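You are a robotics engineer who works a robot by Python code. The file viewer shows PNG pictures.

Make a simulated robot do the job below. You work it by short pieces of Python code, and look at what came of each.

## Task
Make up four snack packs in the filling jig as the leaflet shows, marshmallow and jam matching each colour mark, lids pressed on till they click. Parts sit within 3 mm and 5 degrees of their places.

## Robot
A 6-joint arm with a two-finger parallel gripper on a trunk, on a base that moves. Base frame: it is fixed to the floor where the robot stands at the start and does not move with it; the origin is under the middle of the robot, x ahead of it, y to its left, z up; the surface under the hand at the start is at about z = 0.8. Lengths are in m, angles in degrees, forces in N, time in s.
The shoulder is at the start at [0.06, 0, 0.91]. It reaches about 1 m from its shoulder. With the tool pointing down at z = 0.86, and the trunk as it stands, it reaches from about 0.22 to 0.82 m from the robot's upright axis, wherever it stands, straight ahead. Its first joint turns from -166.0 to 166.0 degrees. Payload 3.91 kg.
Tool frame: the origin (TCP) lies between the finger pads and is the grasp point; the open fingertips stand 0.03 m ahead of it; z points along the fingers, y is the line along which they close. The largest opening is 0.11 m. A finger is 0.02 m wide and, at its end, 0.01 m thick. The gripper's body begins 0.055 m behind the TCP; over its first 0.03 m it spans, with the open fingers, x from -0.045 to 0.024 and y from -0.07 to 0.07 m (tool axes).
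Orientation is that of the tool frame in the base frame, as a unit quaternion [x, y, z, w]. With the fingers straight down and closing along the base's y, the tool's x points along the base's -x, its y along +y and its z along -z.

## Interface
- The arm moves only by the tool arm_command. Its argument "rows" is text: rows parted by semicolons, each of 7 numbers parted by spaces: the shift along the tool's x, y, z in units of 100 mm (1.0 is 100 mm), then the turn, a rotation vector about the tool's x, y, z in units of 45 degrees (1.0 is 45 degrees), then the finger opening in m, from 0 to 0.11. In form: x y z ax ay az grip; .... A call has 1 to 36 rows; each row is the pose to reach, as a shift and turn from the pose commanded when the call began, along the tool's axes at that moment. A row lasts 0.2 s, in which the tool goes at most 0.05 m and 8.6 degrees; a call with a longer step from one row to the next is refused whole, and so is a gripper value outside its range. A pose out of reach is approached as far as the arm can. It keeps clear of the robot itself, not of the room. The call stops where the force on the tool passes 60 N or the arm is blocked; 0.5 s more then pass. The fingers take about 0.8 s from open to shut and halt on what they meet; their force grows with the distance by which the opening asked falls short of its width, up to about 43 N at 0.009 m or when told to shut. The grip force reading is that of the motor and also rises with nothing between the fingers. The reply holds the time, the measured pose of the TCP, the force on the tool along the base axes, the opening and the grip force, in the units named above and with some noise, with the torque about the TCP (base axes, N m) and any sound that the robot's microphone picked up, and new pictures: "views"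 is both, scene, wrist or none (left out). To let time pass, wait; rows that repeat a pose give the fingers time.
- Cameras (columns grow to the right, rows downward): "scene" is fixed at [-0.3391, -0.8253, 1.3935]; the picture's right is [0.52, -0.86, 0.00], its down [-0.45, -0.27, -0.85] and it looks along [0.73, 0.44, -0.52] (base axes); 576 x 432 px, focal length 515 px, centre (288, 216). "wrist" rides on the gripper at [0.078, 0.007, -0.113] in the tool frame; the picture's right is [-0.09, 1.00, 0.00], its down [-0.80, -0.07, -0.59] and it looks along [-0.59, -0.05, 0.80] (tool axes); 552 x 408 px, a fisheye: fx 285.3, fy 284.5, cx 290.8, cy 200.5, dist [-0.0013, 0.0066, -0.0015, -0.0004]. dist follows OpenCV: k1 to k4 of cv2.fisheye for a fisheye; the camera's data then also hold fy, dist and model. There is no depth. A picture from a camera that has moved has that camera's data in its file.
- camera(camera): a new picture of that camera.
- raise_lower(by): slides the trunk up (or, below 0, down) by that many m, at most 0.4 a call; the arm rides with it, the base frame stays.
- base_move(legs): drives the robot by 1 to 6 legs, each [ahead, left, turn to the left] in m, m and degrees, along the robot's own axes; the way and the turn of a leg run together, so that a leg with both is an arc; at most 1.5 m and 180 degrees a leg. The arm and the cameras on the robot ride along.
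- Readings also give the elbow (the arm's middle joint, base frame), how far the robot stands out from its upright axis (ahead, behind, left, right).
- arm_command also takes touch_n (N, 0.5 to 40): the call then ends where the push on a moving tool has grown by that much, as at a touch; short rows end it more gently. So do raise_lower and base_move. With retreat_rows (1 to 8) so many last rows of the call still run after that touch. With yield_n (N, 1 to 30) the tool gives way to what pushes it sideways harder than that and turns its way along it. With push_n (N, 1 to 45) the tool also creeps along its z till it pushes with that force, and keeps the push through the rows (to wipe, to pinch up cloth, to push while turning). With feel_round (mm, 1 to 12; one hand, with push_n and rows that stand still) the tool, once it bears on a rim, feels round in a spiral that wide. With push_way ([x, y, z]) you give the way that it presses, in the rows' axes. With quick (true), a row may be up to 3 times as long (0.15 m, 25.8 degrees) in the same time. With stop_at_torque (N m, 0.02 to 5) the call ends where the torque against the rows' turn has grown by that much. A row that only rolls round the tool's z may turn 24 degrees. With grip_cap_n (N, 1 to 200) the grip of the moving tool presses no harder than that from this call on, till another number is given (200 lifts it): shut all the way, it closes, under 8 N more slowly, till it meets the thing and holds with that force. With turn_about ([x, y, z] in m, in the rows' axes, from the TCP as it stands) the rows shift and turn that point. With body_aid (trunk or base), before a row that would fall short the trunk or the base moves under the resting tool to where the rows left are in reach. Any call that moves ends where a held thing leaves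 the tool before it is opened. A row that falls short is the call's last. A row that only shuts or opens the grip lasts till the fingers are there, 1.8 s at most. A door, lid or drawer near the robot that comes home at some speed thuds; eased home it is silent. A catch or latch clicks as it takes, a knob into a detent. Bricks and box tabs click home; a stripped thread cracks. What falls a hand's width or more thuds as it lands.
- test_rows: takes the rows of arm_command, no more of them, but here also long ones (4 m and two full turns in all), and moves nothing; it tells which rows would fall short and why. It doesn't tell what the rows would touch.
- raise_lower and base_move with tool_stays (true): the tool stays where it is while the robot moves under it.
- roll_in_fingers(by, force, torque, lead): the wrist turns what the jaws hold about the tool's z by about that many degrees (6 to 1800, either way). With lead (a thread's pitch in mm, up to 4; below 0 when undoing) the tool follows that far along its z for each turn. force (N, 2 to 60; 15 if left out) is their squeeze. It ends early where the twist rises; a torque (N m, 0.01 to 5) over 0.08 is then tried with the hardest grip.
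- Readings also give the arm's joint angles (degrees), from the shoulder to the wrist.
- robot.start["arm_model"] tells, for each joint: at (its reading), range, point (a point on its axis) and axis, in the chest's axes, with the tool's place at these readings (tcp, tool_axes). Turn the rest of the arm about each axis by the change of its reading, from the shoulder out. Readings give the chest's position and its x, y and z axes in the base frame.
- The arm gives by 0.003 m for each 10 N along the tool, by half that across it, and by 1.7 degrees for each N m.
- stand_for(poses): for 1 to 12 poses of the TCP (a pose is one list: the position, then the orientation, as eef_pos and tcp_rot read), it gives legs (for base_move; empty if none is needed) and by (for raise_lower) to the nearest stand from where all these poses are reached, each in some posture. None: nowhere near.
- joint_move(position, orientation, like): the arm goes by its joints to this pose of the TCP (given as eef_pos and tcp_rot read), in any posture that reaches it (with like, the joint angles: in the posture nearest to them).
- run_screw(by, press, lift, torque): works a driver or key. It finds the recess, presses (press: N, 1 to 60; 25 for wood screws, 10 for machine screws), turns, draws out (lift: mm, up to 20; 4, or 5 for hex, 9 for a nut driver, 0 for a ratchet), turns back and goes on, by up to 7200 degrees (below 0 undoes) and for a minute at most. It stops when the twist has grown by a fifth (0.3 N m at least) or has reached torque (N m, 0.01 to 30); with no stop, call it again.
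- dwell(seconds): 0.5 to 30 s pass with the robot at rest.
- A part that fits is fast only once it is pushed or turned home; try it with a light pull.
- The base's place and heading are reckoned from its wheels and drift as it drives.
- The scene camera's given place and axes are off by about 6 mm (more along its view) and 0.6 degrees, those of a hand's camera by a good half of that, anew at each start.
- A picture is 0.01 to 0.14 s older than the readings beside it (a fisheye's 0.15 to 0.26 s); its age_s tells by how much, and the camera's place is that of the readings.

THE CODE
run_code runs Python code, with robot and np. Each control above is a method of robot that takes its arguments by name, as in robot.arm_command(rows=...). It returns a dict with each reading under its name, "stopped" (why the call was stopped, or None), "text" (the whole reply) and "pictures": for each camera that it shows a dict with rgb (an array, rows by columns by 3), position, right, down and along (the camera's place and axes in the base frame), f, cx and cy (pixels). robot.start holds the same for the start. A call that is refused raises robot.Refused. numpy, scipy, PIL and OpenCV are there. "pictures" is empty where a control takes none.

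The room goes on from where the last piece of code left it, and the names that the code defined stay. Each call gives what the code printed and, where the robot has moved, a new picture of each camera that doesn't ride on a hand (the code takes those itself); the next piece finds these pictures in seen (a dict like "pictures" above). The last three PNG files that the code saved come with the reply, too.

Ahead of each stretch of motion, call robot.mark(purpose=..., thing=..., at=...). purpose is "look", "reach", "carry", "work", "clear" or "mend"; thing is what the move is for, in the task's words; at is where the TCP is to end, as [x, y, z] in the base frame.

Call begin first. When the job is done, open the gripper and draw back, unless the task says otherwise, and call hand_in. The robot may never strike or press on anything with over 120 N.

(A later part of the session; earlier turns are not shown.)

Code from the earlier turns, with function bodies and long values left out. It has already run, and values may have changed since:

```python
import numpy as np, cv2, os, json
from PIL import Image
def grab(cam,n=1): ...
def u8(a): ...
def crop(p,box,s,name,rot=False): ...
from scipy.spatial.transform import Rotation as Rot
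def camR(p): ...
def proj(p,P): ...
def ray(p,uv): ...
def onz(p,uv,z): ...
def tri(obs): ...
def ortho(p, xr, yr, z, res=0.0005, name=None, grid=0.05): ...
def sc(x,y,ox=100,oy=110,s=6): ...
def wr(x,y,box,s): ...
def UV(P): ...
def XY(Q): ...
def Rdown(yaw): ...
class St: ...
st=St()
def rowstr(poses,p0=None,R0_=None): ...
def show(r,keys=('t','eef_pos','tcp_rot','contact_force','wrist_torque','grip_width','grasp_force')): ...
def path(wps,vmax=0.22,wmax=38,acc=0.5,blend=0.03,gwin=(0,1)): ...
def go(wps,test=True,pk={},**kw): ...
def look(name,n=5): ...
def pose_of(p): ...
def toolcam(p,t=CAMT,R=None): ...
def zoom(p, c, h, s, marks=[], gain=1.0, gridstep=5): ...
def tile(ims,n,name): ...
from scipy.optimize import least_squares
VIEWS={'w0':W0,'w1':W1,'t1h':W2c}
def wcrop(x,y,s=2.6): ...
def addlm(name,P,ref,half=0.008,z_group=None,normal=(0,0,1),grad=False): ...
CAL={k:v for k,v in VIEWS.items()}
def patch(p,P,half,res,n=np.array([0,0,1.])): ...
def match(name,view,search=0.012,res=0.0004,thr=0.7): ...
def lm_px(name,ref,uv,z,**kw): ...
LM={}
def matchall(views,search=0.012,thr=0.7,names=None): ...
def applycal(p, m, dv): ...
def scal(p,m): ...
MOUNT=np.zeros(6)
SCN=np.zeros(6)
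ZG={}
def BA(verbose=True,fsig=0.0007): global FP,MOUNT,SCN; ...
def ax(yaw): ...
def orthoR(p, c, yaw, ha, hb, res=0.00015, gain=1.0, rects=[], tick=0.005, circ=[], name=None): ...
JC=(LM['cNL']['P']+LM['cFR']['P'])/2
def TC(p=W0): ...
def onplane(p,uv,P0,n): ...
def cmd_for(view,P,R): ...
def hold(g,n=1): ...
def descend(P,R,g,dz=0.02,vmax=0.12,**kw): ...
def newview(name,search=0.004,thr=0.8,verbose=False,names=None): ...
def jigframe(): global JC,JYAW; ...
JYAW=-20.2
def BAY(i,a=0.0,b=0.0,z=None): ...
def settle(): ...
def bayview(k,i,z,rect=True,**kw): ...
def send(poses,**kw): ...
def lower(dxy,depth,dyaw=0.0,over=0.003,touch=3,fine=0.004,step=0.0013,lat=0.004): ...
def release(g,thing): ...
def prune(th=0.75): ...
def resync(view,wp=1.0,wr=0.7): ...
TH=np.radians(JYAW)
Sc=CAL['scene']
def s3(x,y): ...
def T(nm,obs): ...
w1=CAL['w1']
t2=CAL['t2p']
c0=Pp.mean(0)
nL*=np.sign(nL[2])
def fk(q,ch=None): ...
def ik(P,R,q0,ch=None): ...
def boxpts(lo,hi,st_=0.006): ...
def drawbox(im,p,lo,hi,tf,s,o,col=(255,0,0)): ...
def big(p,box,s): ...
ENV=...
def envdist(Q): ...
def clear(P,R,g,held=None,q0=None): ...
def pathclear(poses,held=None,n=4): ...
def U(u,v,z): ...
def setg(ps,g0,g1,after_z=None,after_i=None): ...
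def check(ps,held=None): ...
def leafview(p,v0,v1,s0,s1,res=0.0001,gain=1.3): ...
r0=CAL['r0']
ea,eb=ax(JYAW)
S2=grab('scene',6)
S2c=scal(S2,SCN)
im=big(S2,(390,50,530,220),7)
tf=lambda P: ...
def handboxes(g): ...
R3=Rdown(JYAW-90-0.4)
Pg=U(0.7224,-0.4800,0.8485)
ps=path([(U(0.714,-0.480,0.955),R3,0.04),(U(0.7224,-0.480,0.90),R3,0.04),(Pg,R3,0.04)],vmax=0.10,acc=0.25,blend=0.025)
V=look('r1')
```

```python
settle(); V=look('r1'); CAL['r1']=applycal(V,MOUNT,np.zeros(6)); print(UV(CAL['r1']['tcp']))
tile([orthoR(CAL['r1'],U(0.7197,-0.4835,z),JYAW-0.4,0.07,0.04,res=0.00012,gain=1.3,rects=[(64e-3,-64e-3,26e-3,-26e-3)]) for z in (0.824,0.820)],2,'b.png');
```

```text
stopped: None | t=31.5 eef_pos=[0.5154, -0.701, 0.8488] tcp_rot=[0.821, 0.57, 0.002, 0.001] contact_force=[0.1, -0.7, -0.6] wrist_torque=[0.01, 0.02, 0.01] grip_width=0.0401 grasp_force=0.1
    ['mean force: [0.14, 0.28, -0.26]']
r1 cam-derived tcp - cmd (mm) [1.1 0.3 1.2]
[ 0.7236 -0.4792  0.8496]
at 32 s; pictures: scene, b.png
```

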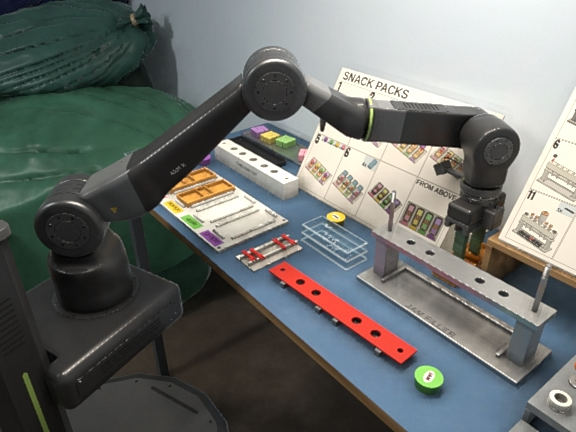

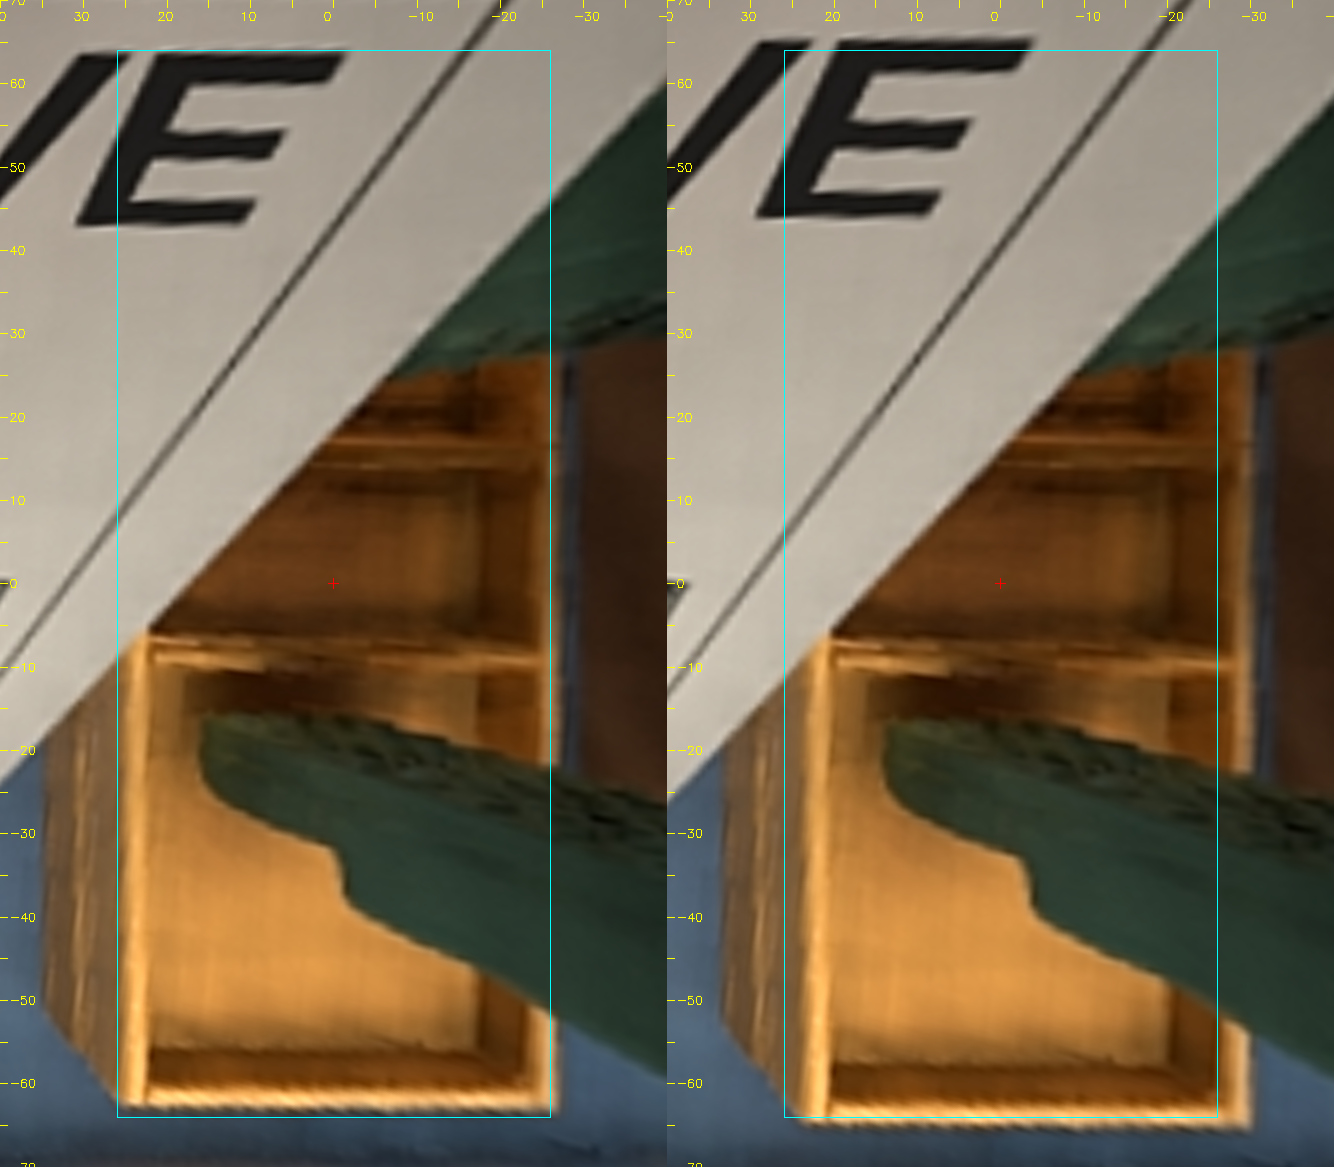

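```python
robot.mark(purpose='reach',thing='tray (top of the right stack)',at=st.p.tolist())
r=send(hold(0.018),grip_cap_n=20)
assert 0.023<r['grip_width']<0.030
RN=Rdown(JYAW+90)
HT=((-0.0051-0.026,-0.0028-0.064,0.0256),(-0.0051+0.026,-0.0028+0.064,0.04))
def tray_out(bay,a,b,zh=0.8525):
    Pg=BAY(bay,a,b,z=zh); p0=UV(st.p)
    wps=[(U(p0[0],p0[1],0.925),st.R,0.018),(U(0.683,-0.478,1.005),st.R,0.018),(U(0.665,-0.33,1.005),Rdown(JYAW-75),0.018),(Pg+[0,0,0.04],RN,0.018),(Pg,RN,0.018)]
    return path(wps,vmax=0.2,wmax=41,acc=0.35,blend=0.03),Pg
ps,Pg=tray_out(2,-0.0028,-0.0051); print(len(ps)); m=check(ps,HT)
```

```text
stopped: None | t=32.9 eef_pos=[0.5154, -0.7009, 0.8489] tcp_rot=[0.821, 0.57, 0.001, 0.001] contact_force=[-0.3, 1.2, 0.6] wrist_torque=[-0.01, -0.01, 0.0] grip_width=0.027 grasp_force=20.2
    ['mean force: [-0.07, 0.09, 0.08]', "joints allow a turn about the tool's z of: [110.0, -220.0]"]
    cmd [ 0.5122 -0.6999  0.8485] meas-cmd mm [ 3.2 -1.   0.4] rot err [-0.03 -0.16  0.14]
32
clearance mm: [(9, ('bump', 'riser'), 0), (12, ('held', 'pinL'), 7), (13, ('body', 'leaf'), 0), (16, ('held', 'leaf'), 4), (18, ('bump', 'leaf2'), 0), (18, ('flange', 'leaf'), 0)]
Traceback (most recent call last):
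  File "code38", line 11, in <module>
    ps,Pg=tray_out(2,-0.0028,-0.0051); print(len(ps)); m=check(ps,HT)
                                                         ~~~~~^^^^^^^
  File "code33", line 11, in check
    if 'every row is in reach' not in t: raise ValueError(t)
                                         ^^^^^^^^^^^^^^^^^^^
ValueError: would fall short: row 30, 31, 32 (row 30: joint 6 at its end (1 is at the shoulder); short by 0.006 m and 108.0 degrees; another posture of the arm reaches the last pose; with body_aid the robot looks for a place from which the rows are in reach)
at 33 s; pictures: scene
```

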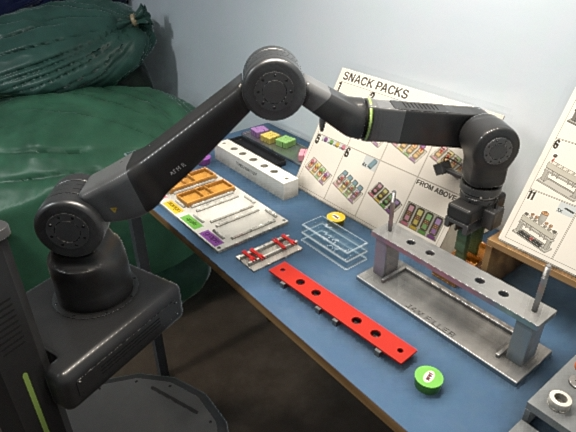

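```python
def rowstr(poses,p0=None,R0_=None):
    p0=st.p if p0 is None else p0; R_=st.R if R0_ is None else R0_
    out=[]; prev=np.zeros(3)
    for p,R,g in poses:
        d=R_.inv().apply(np.asarray(p)-p0)*10; a=(R_.inv()*R).as_rotvec(degrees=True); n=np.linalg.norm(a)
        if n>90:
            alt=a*(1-360/n)
            if np.linalg.norm(alt-prev)<np.linalg.norm(a-prev): a=alt
        prev=a
        out.append(' '.join('%.5f'%v for v in list(d)+list(a/45))+' %.4f'%g)
    return '; '.join(out)
def tray_out(bay,a,b,zh=0.8525):
    Pg=BAY(bay,a,b,z=zh); p0=UV(st.p)
    wps=[(U(p0[0],p0[1],0.935),st.R,0.018),(U(0.695,-0.478,1.025),st.R,0.018),(U(0.68,-0.34,1.02),Rdown(JYAW-80),0.018),(Pg+[0,0,0.04],RN,0.018),(Pg,RN,0.018)]
    return path(wps,vmax=0.2,wmax=41,acc=0.35,blend=0.03),Pg
ps,Pg=tray_out(2,-0.0028,-0.0051); print(len(ps)); m=check(ps,HT); assert m>=8
robot.mark(purpose='carry',thing='tray to the apple bay',at=(Pg-[0,0,0.01]).tolist())
send(ps); settle()
V=look('t3p'); JN=[n for n in LM if LM[n]['grp']!='trayL']; v=newview('t3p',names=JN,thr=0.88,search=0.005)
crop(V,(0,0,552,408),2.6,'a.png',True)
tile([bayview('t3p',2,ZG['jig']),bayview('t3p',2,v['tcp'][2]-0.03+0.0044)],2,'b.png')
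```

```text
33
clearance mm: [(9, ('bump', 'riser'), 0), (13, ('body', 'leaf'), 0), (16, ('held', 'leaf'), 4), (18, ('bump', 'leaf2'), 0), (18, ('flange', 'leaf'), 0), (18, ('held', 'fbase'), 0)]
stopped: None | t=39.9 eef_pos=[0.4475, -0.1876, 0.8526] tcp_rot=[-0.571, 0.821, 0.001, 0.0] contact_force=[-0.2, 1.0, 1.1] wrist_torque=[0.02, -0.01, -0.01] grip_width=0.0269 grasp_force=20.8
    ["joints allow a turn about the tool's z of: [250.0, -90.0]"]
    cmd [ 0.4457 -0.1891  0.8525] meas-cmd mm [1.8 1.5 0.1] rot err [ 0.09  0.07 -0.16]
stopped: None | t=40.4 eef_pos=[0.4477, -0.1875, 0.8527] tcp_rot=[-0.571, 0.821, 0.001, 0.0] contact_force=[-1.1, 1.0, 1.0] wrist_torque=[0.02, -0.03, 0.03] grip_width=0.0269 grasp_force=20.5
    ['mean force: [-1.81, 0.78, 0.28]']
t3p cam-derived tcp - cmd (mm) [ 0.8  1.1 -1.1]
straw  |strawL  |strawR  |mango  |mangoL  |apple  |cNL  |cFL  |cFR  |sFR  |sFL  |sNL  |h0  |h1  |h2  |h3  |h4  |h5  t3p:0.98 |h6  t3p:0.99 |jamY  |jamP  |jamK  |L0lt  |L0lb  |L0rt  |L0rb  |L1lt  |L1lb  |L1rt  t3p:0.96 |L1rb  t3p:0.98 |L2lt  t3p:0.97 |L2lb  t3p:0.97 |L2rt  t3p:0.99 |L2rb  t3p:0.99 |L3lt  t3p:0.99 |L3lb  t3p:0.99 |L3rt  |L3rb  |cNR  |grape  t3p:0.95 |sNR  |
mount mm [ 5.  -1.8 -3.2] +- [0.4 0.3 0.8] deg [ 0.43  0.11 -0.12] +- [0.06 0.11 0.12] scene [ 8.1  5.4 -4.2] [ 0.29 -0.04 -0.33] FP [0.0092 0.0301]
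{'blk': (np.float64(0.8417), np.float64(0.001)), 'jam': (np.float64(0.8157), np.float64(0.001)), 'jig': (np.float64(0.8049), np.float64(0.0009)), 'trayL': (np.float64(0.8251), np.float64(0.001))}
t3p n 11 rms 0.10810468941683171 tcp [ 0.4472 -0.1898  0.8519] off mm [ 1.4 -0.7 -0.6] rot [-0.01 -0.02 -0.22]
at 40 s; pictures: scene, a.png, b.png
```

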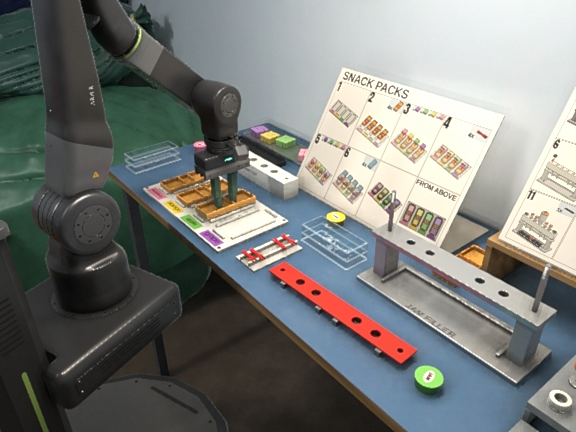

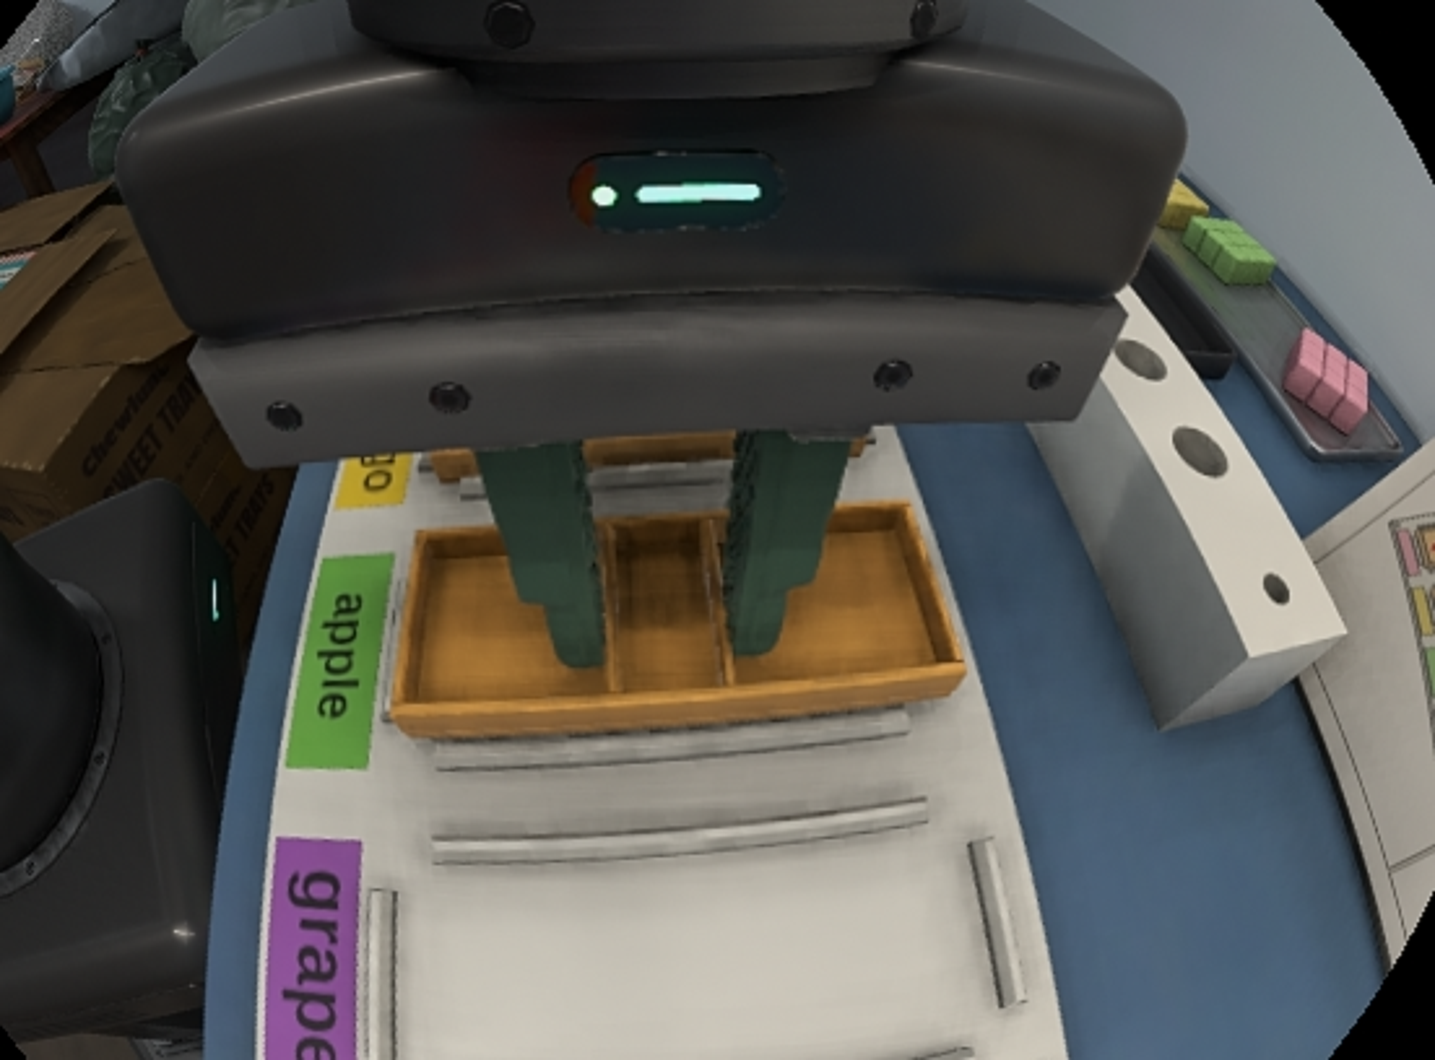

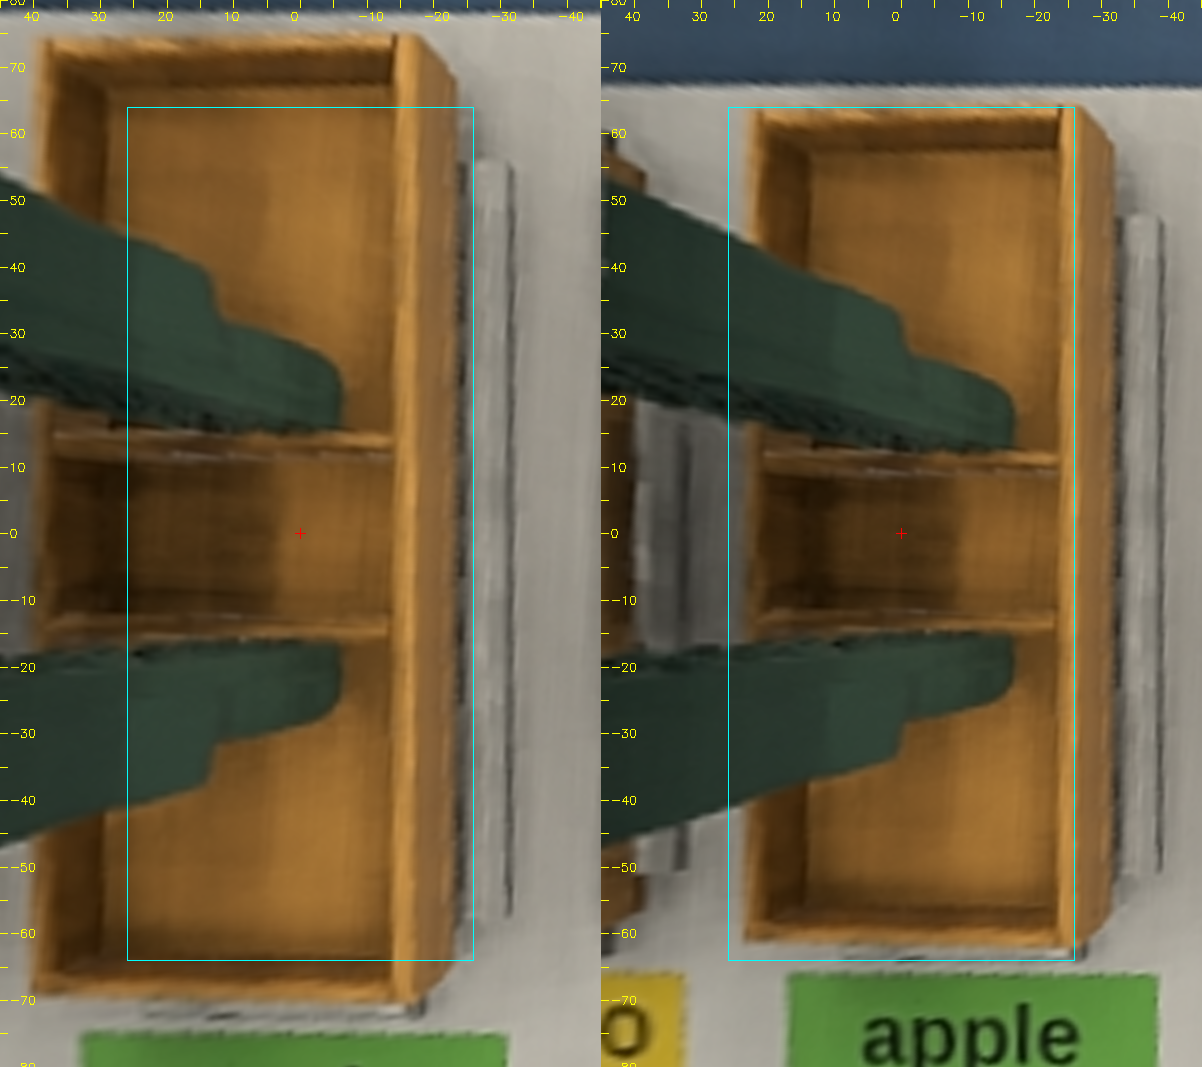

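```python
def jigfit():
    global JC,JYAW
    # label corners in the jig's own frame (a from the bay centre line, b from the jig's middle)
    A=[];B=[]
    for n in LM:
        if n[0]=='L' and n[1].isdigit(): A.append(JL[n]); B.append(LM[n]['P'][:2])
    A=np.array(A);B=np.array(B); a0,b0=A.mean(0),B.mean(0); H=(A-a0).T@(B-b0); th=np.arctan2(H[0,1]-H[1,0],H[0,0]+H[1,1])
    Rm=np.array([[np.cos(th),-np.sin(th)],[np.sin(th),np.cos(th)]]); JYAW=np.degrees(th); JC=np.r_[b0-Rm@a0,ZG['jig']]
    print('jig',JC,round(JYAW,2),'res mm',np.round(np.abs((A@Rm.T+JC[:2])-B).max()*1e3,2))
oldJC,oldJ=JC.copy(),JYAW
def rd(view,c,yaw,a,b):
    ea,eb=ax(yaw); return proj(CAL[view],np.array(c)+a*1e-3*ea+b*1e-3*eb)
cc=BAY(2,z=CAL['t3p']['tcp'][2]-0.03+0.0044)
uvs=np.array([rd('t3p',cc,JYAW,a,b) for a,b in [(63.3,22.7),(64.2,-26.6),(-62,-26.6),(-61.2,23.3)]])
# where do the label corners really lie? measure them on sharp views to tie the jig frame to the marks
ims=[]
for n,k in [('L0lt','t1c'),('L0rb','t1c'),('L1rt','t1c'),('L2lt','t2p'),('L2rb','t2p'),('L3rt','t2p'),('L3lb','t2p'),('L0lb','t1c')]:
    ims.append(orthoR(CAL[k],LM[n]['P'],JYAW,0.006,0.006,res=0.00004,tick=0.001))
tile(ims,4,'a.png')
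ea,eb=ax(JYAW)
for n in LM:
    if n[0]=='L' and n[1].isdigit(): d=LM[n]['P']-JC; print(n,np.round([d@ea*1e3,d@eb*1e3],1),end='; ')
tile([zoom(CAL['t3p'],q,12,14,[q],gain=1.3) for q in uvs],4,'b.png')
```

```text
L0lt [-65.1 154.3]; L0lb [-87.5 154.2]; L0rt [-65.1  90.8]; L0rb [-87.5  90.6]; L1lt [-65.1  72.8]; L1lb [-87.4  72.8]; L1rt [-65.1   9.2]; L1rb [-87.5   9. ]; L2lt [-65.3  -8.6]; L2lb [-87.8  -8.6]; L2rt [-65.4 -72.3]; L2rb [-87.9 -72.3]; L3lt [-65.5 -90.2]; L3lb [-88.  -90.2]; L3rt [ -65.6 -153.9]; L3rb [ -88.2 -153.9];
at 40 s; pictures: a.png, b.png
```

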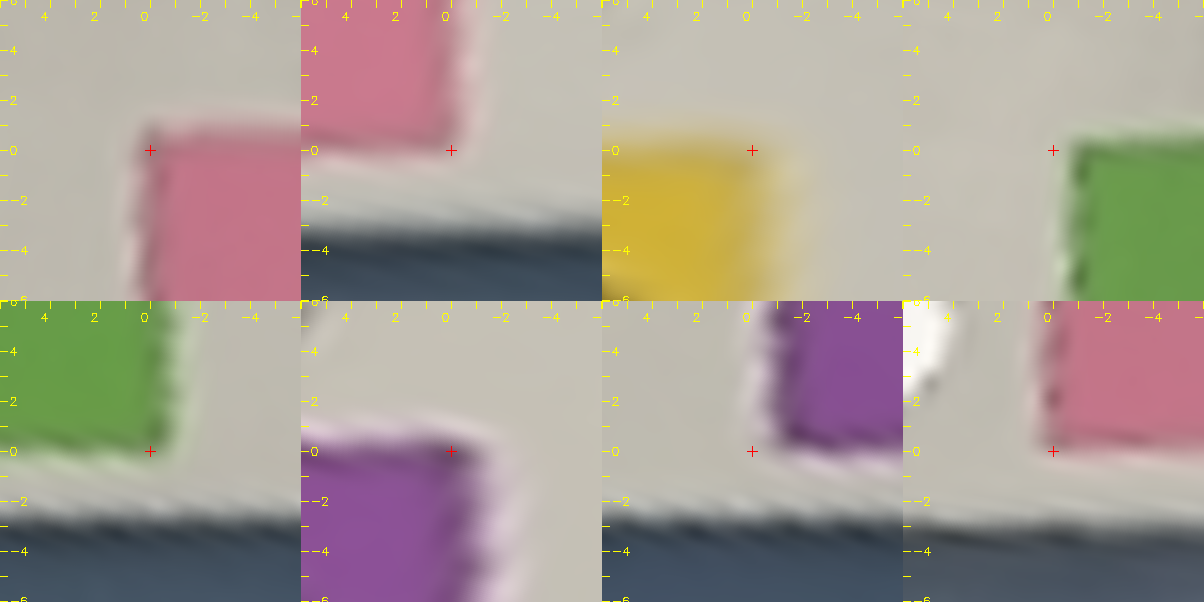

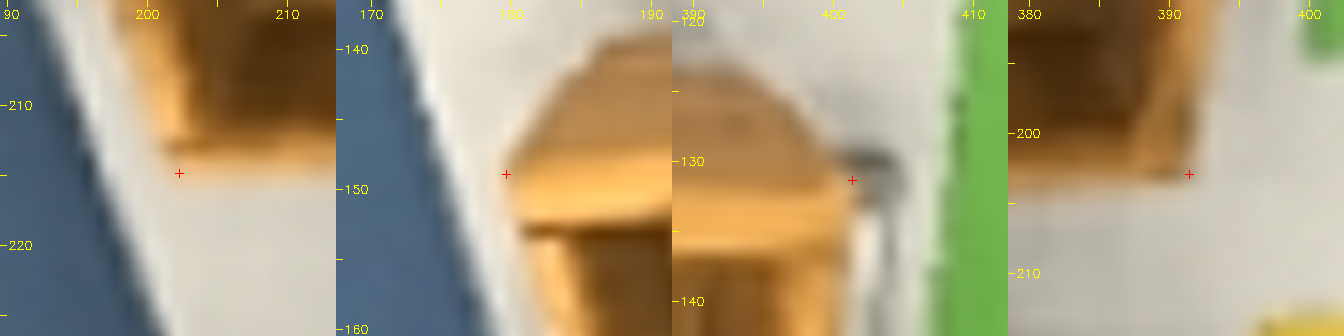

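```python
ea,eb=ax(oldJ); J0=oldJC+0.0095*ea-0.0003*eb; JYAW=-20.37; ea,eb=ax(JYAW)
JL={n:np.array([(LM[n]['P']-J0)@ea,(LM[n]['P']-J0)@eb]) for n in LM if n[0]=='L' and n[1].isdigit()}
jigfit()
def BAY(i,a=0.0,b=0.0,z=None):
    ea,eb=ax(JYAW); P=JC+a*ea+((1.5-i)*0.08185+b)*eb; P=P.copy(); P[2]=ZG['jig'] if z is None else z; return P
def pnp(view,model,uvs,c,yaw,level=False):
    def f(x):
        R=Rot.from_euler('z',yaw,degrees=True); P=R.apply(Rot.from_rotvec(x[3:]).apply(model)+x[:3])+c
        return np.r_[(proj(CAL[view],P)-uvs).ravel(),x[3:5]*(1000 if level else 1)]
    s=least_squares(f,np.zeros(6)); print('shift mm',np.round(s.x[:3]*1e3,1),'rot deg',np.round(np.degrees(s.x[3:]),2),'res',np.round(s.fun[:-2],1)); return s.x
TM=np.array([[63.9,26,0],[63.9,-26,0],[-63.9,-26,0],[-63.9,26,0]])*1e-3
uvs=np.array([[201.6,215.2],[179.4,148.6],[401.0,132.0],[391.4,203.3]])
x=pnp('t3p',TM,uvs,BAY(2,z=ZG['jig']+0.014),JYAW); print('tips above jig',CAL['t3p']['tcp'][2]-0.03-ZG['jig'])
x=pnp('t3p',TM,uvs,BAY(2,z=ZG['jig']+0.014),JYAW,True)
tile([bayview('t3p',2,ZG['jig']+0.014+x[2]),bayview('t3p',3,ZG['jig'])],2,'b.png')
```

```text
jig [ 0.4642 -0.1459  0.8049] -20.37 res mm 0.0
shift mm [ 2.  -0.9  4.7] rot deg [-1.96  0.07 -0.07] res [ 0.3  0.1 -0.1 -0.1  0.1 -0.1 -0.3  0.1]
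tips above jig 0.016931813458942346
shift mm [ 2.  -0.8  4.5] rot deg [-0.  -0.  -0.1] res [ 0.   0.9  0.5 -0.8 -0.4 -0.7 -0.   0.9]
at 40 s; pictures: b.png
```

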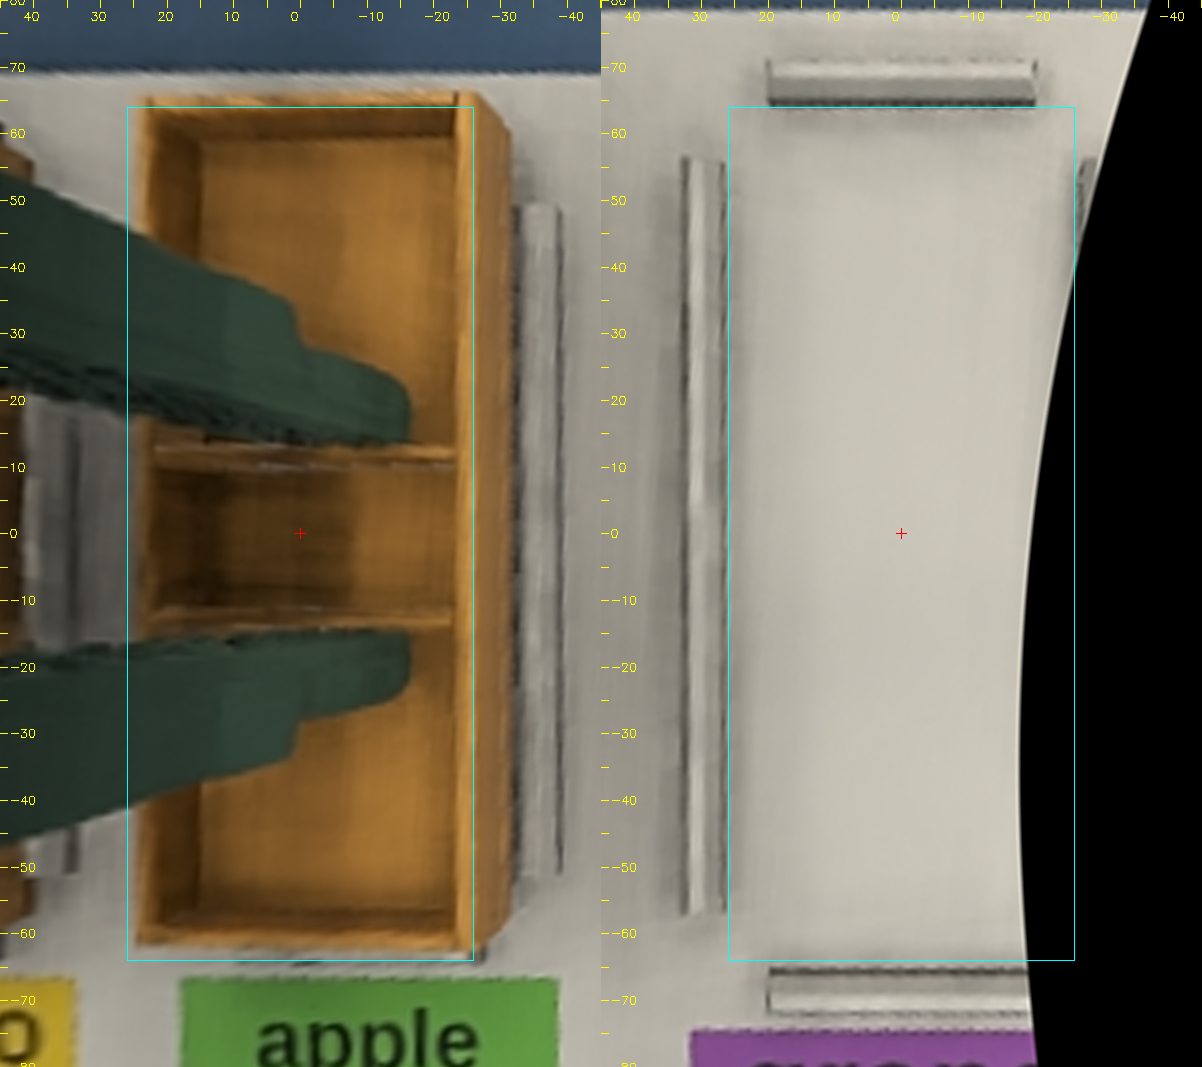

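```python
ea,eb=ax(JYAW); z0=st.r['eef_pos'][2]
r=lower(-0.0025*ea+0.0011*eb,0.0047,touch=4,fine=0.0047,lat=0.0013,over=0.002); print('sank',z0-r['eef_pos'][2])
V=look('t3e'); v=newview('t3e',names=JN,thr=0.88); jigfit()
tile([bayview('t3e',2,ZG['jig']+0.014),bayview('t3e',3,ZG['jig'])],2,'b.png')
```

```text
stopped: stopped in row 6: the force on the tool changed by as much as was asked; the commanded pose now lies on the row's line, as far along as the tool got | t=42.2 eef_pos=[0.4457, -0.1855, 0.8464] tcp_rot=[-0.57, 0.822, 0.001, 0.0] contact_force=[0.2, 0.2, 1.0] wrist_torque=[0.05, -0.01, 0.01] grip_width=0.0269 grasp_force=20.4
    ["joints allow a turn about the tool's z of: [250.0, -90.0]", "stopped in row 6: the force on the tool changed by as much as was asked; the commanded pose now lies on the row's line, as far along as the tool got"]
    cmd [ 0.4438 -0.1872  0.8463] meas-cmd mm [1.9 1.7 0.1] rot err [ 0.09  0.07 -0.32]
sank 0.006299999999999972
t3e cam-derived tcp - cmd (mm) [ 1.6  0.5 -0.3]
straw  |strawL  |strawR  |mango  |mangoL  |apple  |cNL  |cFL  |cFR  |sFR  |sFL  |sNL  |h0  |h1  |h2  |h3  |h4  t3e:0.93 |h5  t3e:0.98 |h6  t3e:0.99 |jamY  |jamP  |jamK  |L0lt  |L0lb  |L0rt  |L0rb  |L1lt  |L1lb  |L1rt  t3e:0.98 |L1rb  t3e:0.98 |L2lt  t3e:0.97 |L2lb  t3e:0.97 |L2rt  t3e:0.99 |L2rb  t3e:0.99 |L3lt  t3e:0.99 |L3lb  t3e:0.99 |L3rt  |L3rb  |cNR  |grape  t3e:0.96 |sNR  |
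mount mm [ 5.  -1.7 -3.3] +- [0.4 0.3 0.8] deg [ 0.43  0.12 -0.1 ] +- [0.06 0.1  0.11] scene [ 8.2  6.1 -4.2] [ 0.29 -0.03 -0.35] FP [0.0092 0.0301]
{'blk': (np.float64(0.8418), np.float64(0.0009)), 'jam': (np.float64(0.8158), np.float64(0.001)), 'jig': (np.float64(0.8051), np.float64(0.0009)), 'trayL': (np.float64(0.8253), np.float64(0.001))}
t3e n 12 rms 0.07626387623609261 tcp [ 0.4461 -0.1872  0.8464] off mm [2.3 0.  0.1] rot [ 0.05 -0.05 -0.24]
jig [ 0.4641 -0.1457  0.8051] -20.39 res mm 0.07
at 42 s; pictures: scene, b.png
```

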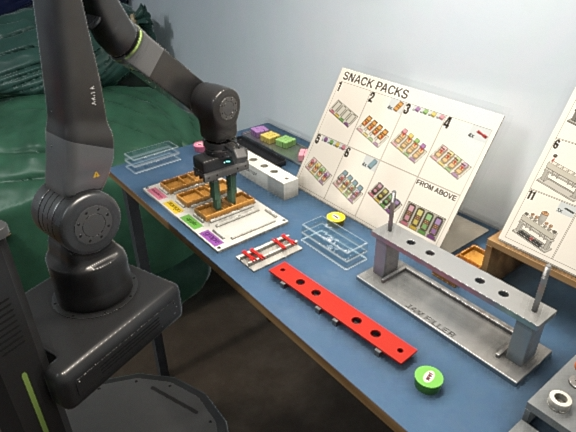

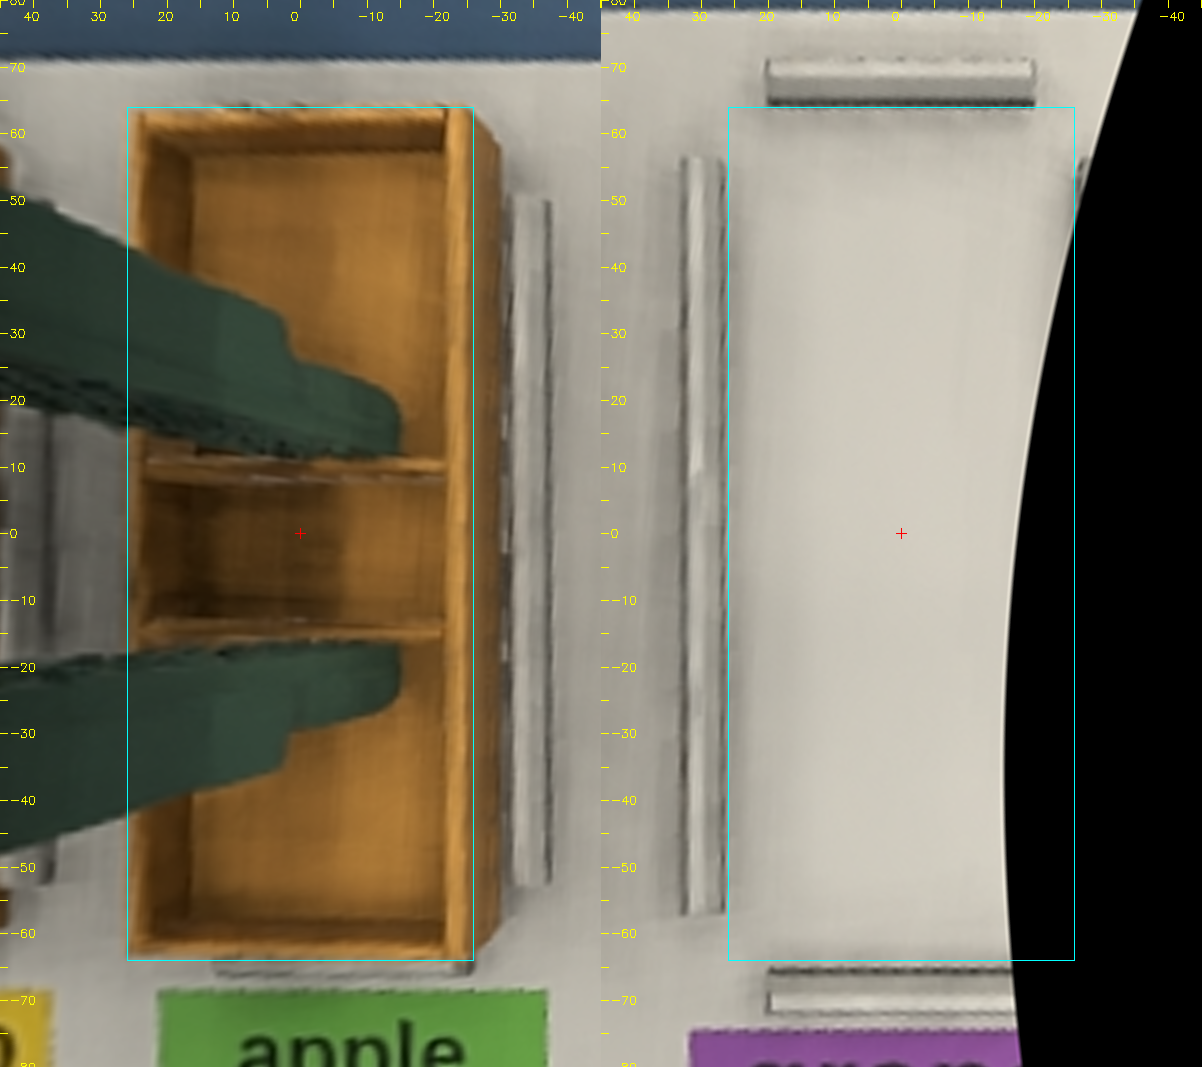

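```python
S3=grab('scene',8); S3c=scal(S3,SCN)
print(TH, np.degrees(TH))
tile([orthoR(p,U(0.7206,-0.4843,z),-20.6,0.085,0.05,res=0.0002,gain=0.9,rects=[(64e-3,-64e-3,26e-3,-26e-3)]) for p,z in ((CAL['scene'],0.824),(S3c,0.811))],2,'c.png')
```

```text
-0.35255650890285456 -20.2
at 42 s; pictures: c.png
```

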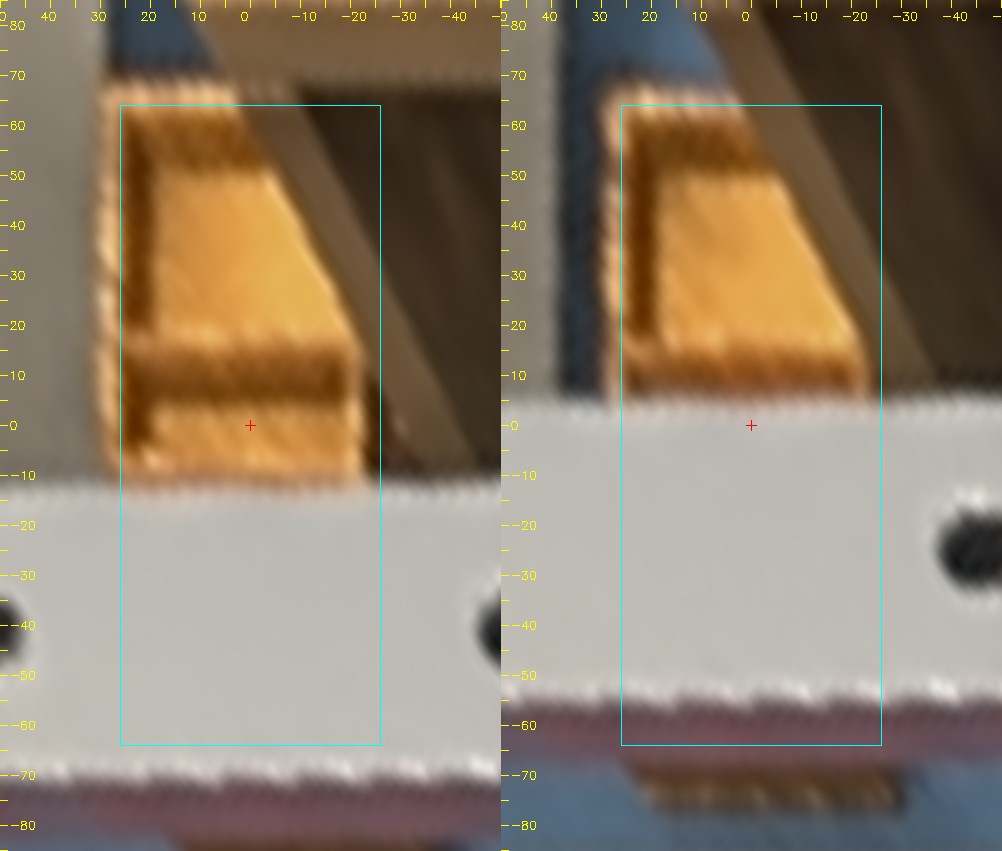

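```python
Pg=U(0.7224,-0.4800,0.8322)
ps=path([(st.p+[0,0,0.045],st.R,0.04),(U(0.68,-0.34,1.01),Rdown(JYAW-80),0.04),(U(0.705,-0.478,1.0),R3,0.04),(U(0.7224,-0.480,0.92),R3,0.04),(Pg,R3,0.04)],vmax=0.2,wmax=41.5,acc=0.25,blend=0.03)
ps=hold(0.04)+[(p,R,0.04) for p,R,g in ps]; print(len(ps)); assert check(ps)>=7
robot.mark(purpose='reach',thing='last tray (right stack)',at=Pg.tolist())
send(ps); settle()
V=look('r2'); CAL['r2']=applycal(V,MOUNT,np.zeros(6)); print(UV(CAL['r2']['tcp']))
crop(V,(0,0,552,408),2.6,'a.png',True)
orthoR(CAL['r2'],U(0.7206,-0.4843,0.811),-20.6,0.07,0.04,res=0.00012,gain=1.3,rects=[(64e-3,-64e-3,26e-3,-26e-3)],name='b.png');
```

```text
35
clearance mm: [(8, ('bump', 'riser'), 32), (8, ('cam', 'leaf'), 34), (9, ('flange', 'leaf'), 34), (13, ('body', 'leaf'), 30), (18, ('bump', 'leaf2'), 30), (19, ('flange', 'leaf2'), 32)]
stopped: None | t=50.0 eef_pos=[0.5142, -0.6975, 0.8338] tcp_rot=[0.822, 0.57, 0.0, 0.001] contact_force=[-0.1, 0.2, 0.1] wrist_torque=[0.02, 0.03, 0.0] grip_width=0.0401 grasp_force=0.0
    ["joints allow a turn about the tool's z of: [110.0, -220.0]"]
    cmd [ 0.5122 -0.6999  0.8322] meas-cmd mm [2.  2.4 1.6] rot err [-0.09 -0.07  0.08]
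stopped: None | t=50.6 eef_pos=[0.5142, -0.6975, 0.8338] tcp_rot=[0.822, 0.57, 0.001, 0.002] contact_force=[0.2, 0.0, 0.2] wrist_torque=[0.02, -0.01, 0.02] grip_width=0.0401 grasp_force=0.0
    ['mean force: [-0.15, -0.2, -0.13]']
r2 cam-derived tcp - cmd (mm) [0.5 2.4 1.3]
[ 0.7224 -0.4778  0.8336]
at 51 s; pictures: scene, a.png, b.png
```

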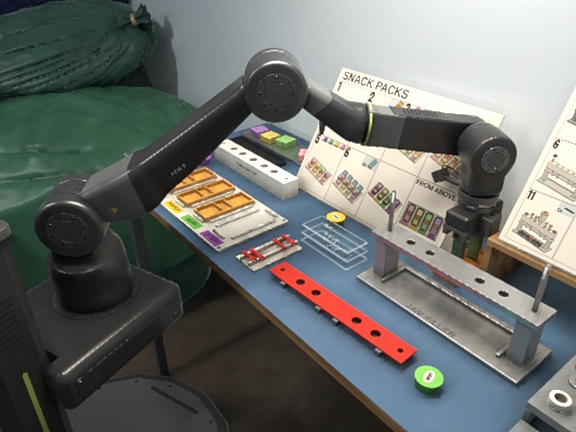

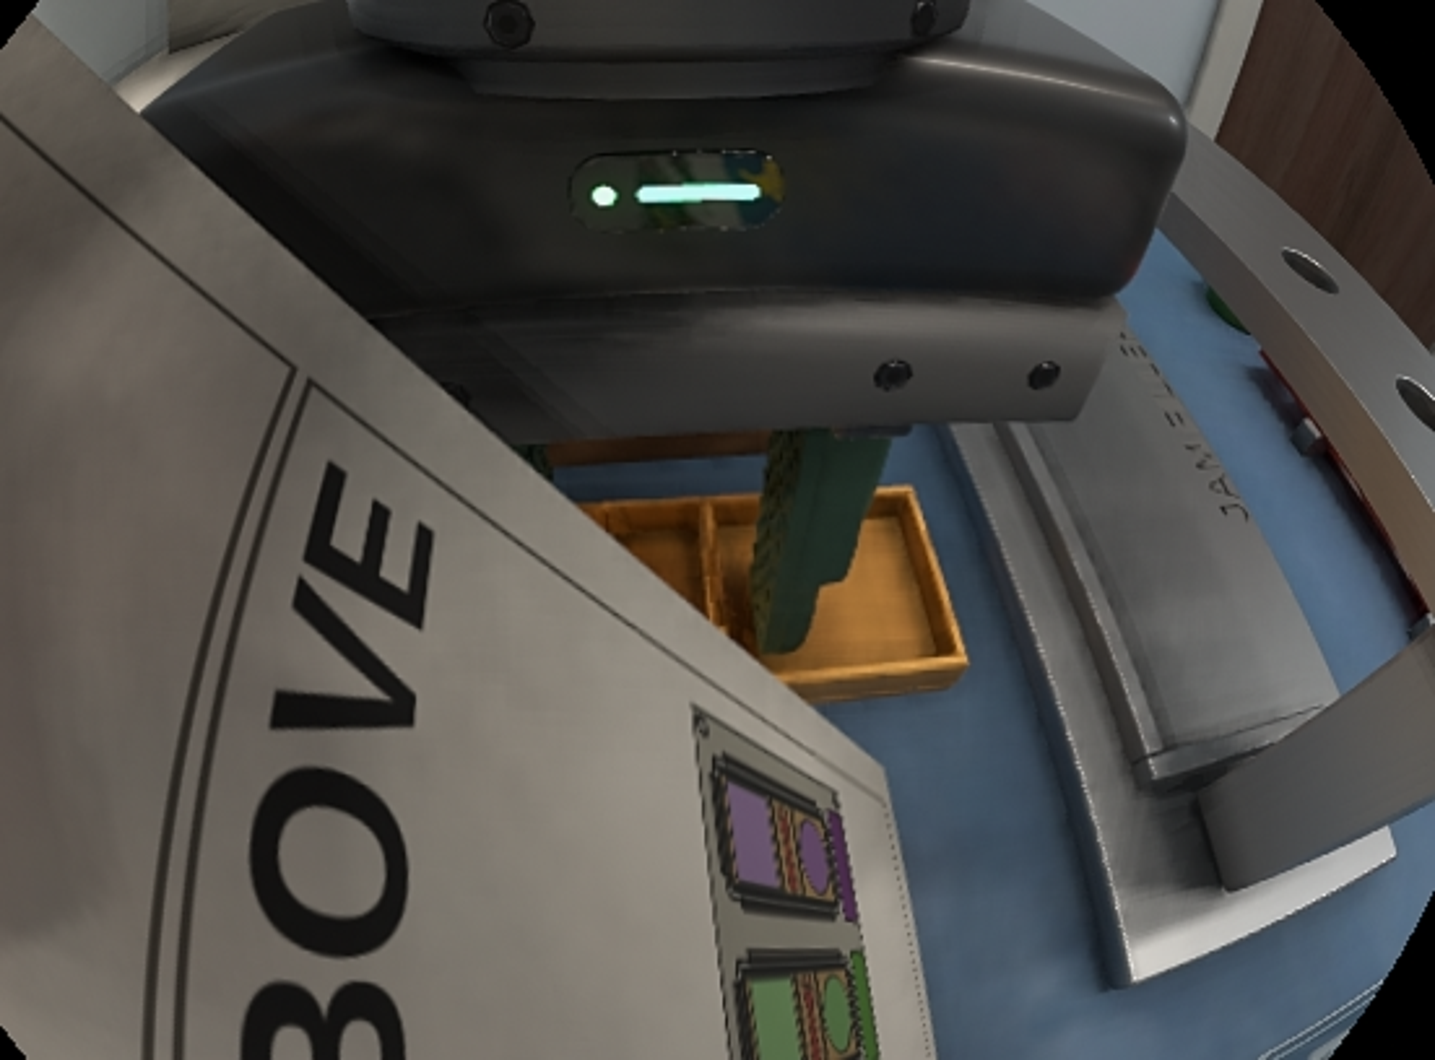

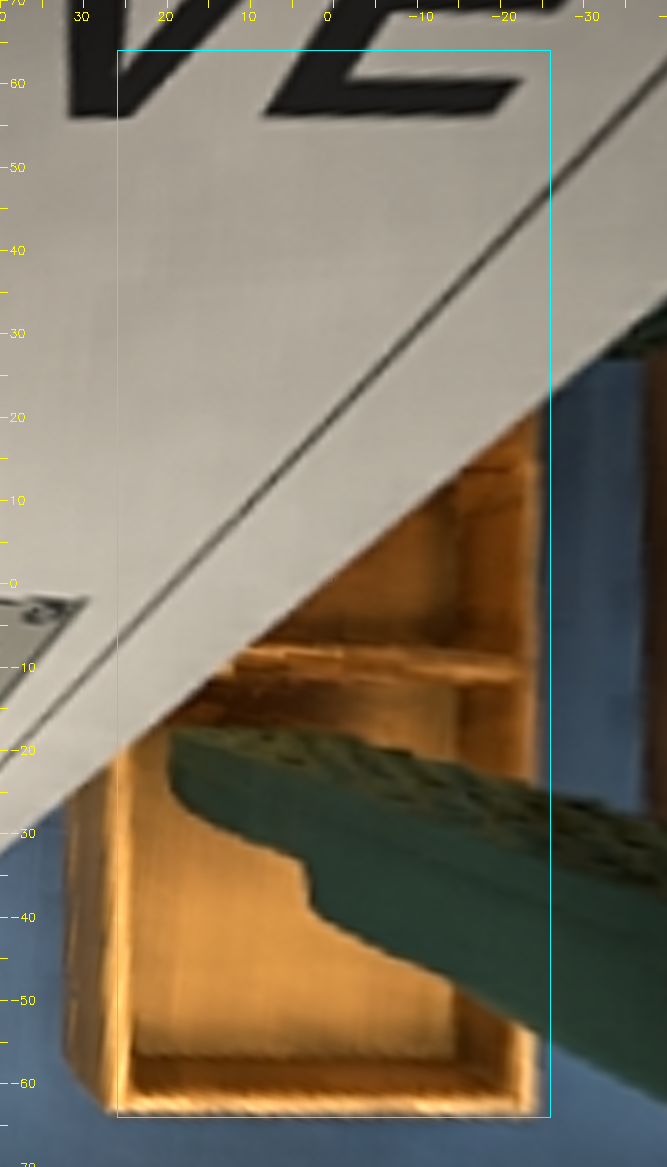

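```python
robot.mark(purpose='reach',thing='last tray (right stack)',at=st.p.tolist())
r=send(hold(0.018),grip_cap_n=20); assert 0.023<r['grip_width']<0.030
V=look('r3'); CAL['r3']=applycal(V,MOUNT,np.zeros(6))
RN=Rdown(JYAW+90+0.2)
ps,Pg=tray_out(3,-0.0025-0.0022,-0.0058-0.0008,0.8535); print(len(ps)); m=check(ps,HT); assert m>=7
robot.mark(purpose='carry',thing='tray to the grape bay',at=(Pg-[0,0,0.01]).tolist())
send(ps); settle()
V=look('t4p'); v=newview('t4p',names=JN,thr=0.88,search=0.005); jigfit()
crop(V,(0,0,552,408),2.6,'a.png',True)
tile([bayview('t4p',3,ZG['jig']),bayview('t4p',3,v['tcp'][2]-0.03+0.005)],2,'b.png')
tile([zoom(VIEWS[k],(200,175),50,5,gain=1.3) for k in ('r2','r3','t4p')],3,'c.png')
```

```text
stopped: None | t=52.0 eef_pos=[0.5156, -0.6989, 0.8346] tcp_rot=[0.822, 0.57, 0.0, 0.0] contact_force=[0.1, -0.1, 0.3] wrist_torque=[0.03, 0.0, -0.01] grip_width=0.0271 grasp_force=20.6
    ['mean force: [0.06, 0.09, 0.44]', "joints allow a turn about the tool's z of: [110.0, -220.0]"]
    cmd [ 0.5122 -0.6999  0.8322] meas-cmd mm [3.4 1.  2.4] rot err [0.   0.   0.08]
r3 cam-derived tcp - cmd (mm) [1.3 1.6 2.9]
34
clearance mm: [(8, ('bump', 'riser'), 0), (11, ('cam', 'leaf'), 0), (12, ('flange', 'leaf'), 0), (13, ('body', 'leaf'), 0), (14, ('held', 'fbase'), 0), (17, ('held', 'leaf'), 0)]
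stopped: None | t=59.8 eef_pos=[0.4165, -0.2657, 0.8557] tcp_rot=[-0.572, 0.821, -0.002, -0.002] contact_force=[-0.2, 0.2, 0.6] wrist_torque=[0.03, -0.02, -0.02] grip_width=0.0271 grasp_force=20.0
    ["joints allow a turn about the tool's z of: [260.0, -70.0]"]
    cmd [ 0.4146 -0.2654  0.8535] meas-cmd mm [ 1.9 -0.3  2.2] rot err [-0.32  0.06 -0.08]
stopped: None | t=60.3 eef_pos=[0.4166, -0.2658, 0.8556] tcp_rot=[-0.572, 0.821, -0.002, -0.002] contact_force=[0.1, -0.1, -0.4] wrist_torque=[0.01, 0.05, -0.02] grip_width=0.0271 grasp_force=21.0
    ['mean force: [-0.07, 0.25, -0.06]']
t4p cam-derived tcp - cmd (mm) [ 1.6 -0.  -0.2]
straw  |strawL  |strawR  |mango  |mangoL  |apple  |cNL  |cFL  |cFR  t4p:0.89 |sFR  |sFL  |sNL  |h0  |h1  |h2  |h3  |h4  |h5  |h6  t4p:0.99 |jamY  t4p:0.99 |jamP  |jamK  |L0lt  |L0lb  |L0rt  |L0rb  |L1lt  |L1lb  |L1rt  |L1rb  |L2lt  |L2lb  |L2rt  t4p:0.98 |L2rb  t4p:0.99 |L3lt  |L3lb  t4p:0.99 |L3rt  t4p:0.99 |L3rb  t4p:0.99 |cNR  t4p:0.99 |grape  t4p:0.95 |sNR  |
mount mm [ 5.1 -1.6 -3.3] +- [0.4 0.3 0.8] deg [ 0.45  0.11 -0.09] +- [0.06 0.08 0.1 ] scene [ 8.2  6.5 -4.2] [ 0.28 -0.03 -0.36] FP [0.0092 0.0301]
{'blk': (np.float64(0.8419), np.float64(0.0009)), 'jam': (np.float64(0.816), np.float64(0.0009)), 'jig': (np.float64(0.8051), np.float64(0.0008)), 'trayL': (np.float64(0.8253), np.float64(0.001))}
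t4p n 10 rms 0.1416145617197797 tcp [ 0.4165 -0.266   0.8531] off mm [ 1.9 -0.6 -0.4] rot [-0.22 -0.07 -0.09]
jig [ 0.4641 -0.1457  0.8051] -20.4 res mm 0.22
at 60 s; pictures: scene, a.png, b.png, c.png
```

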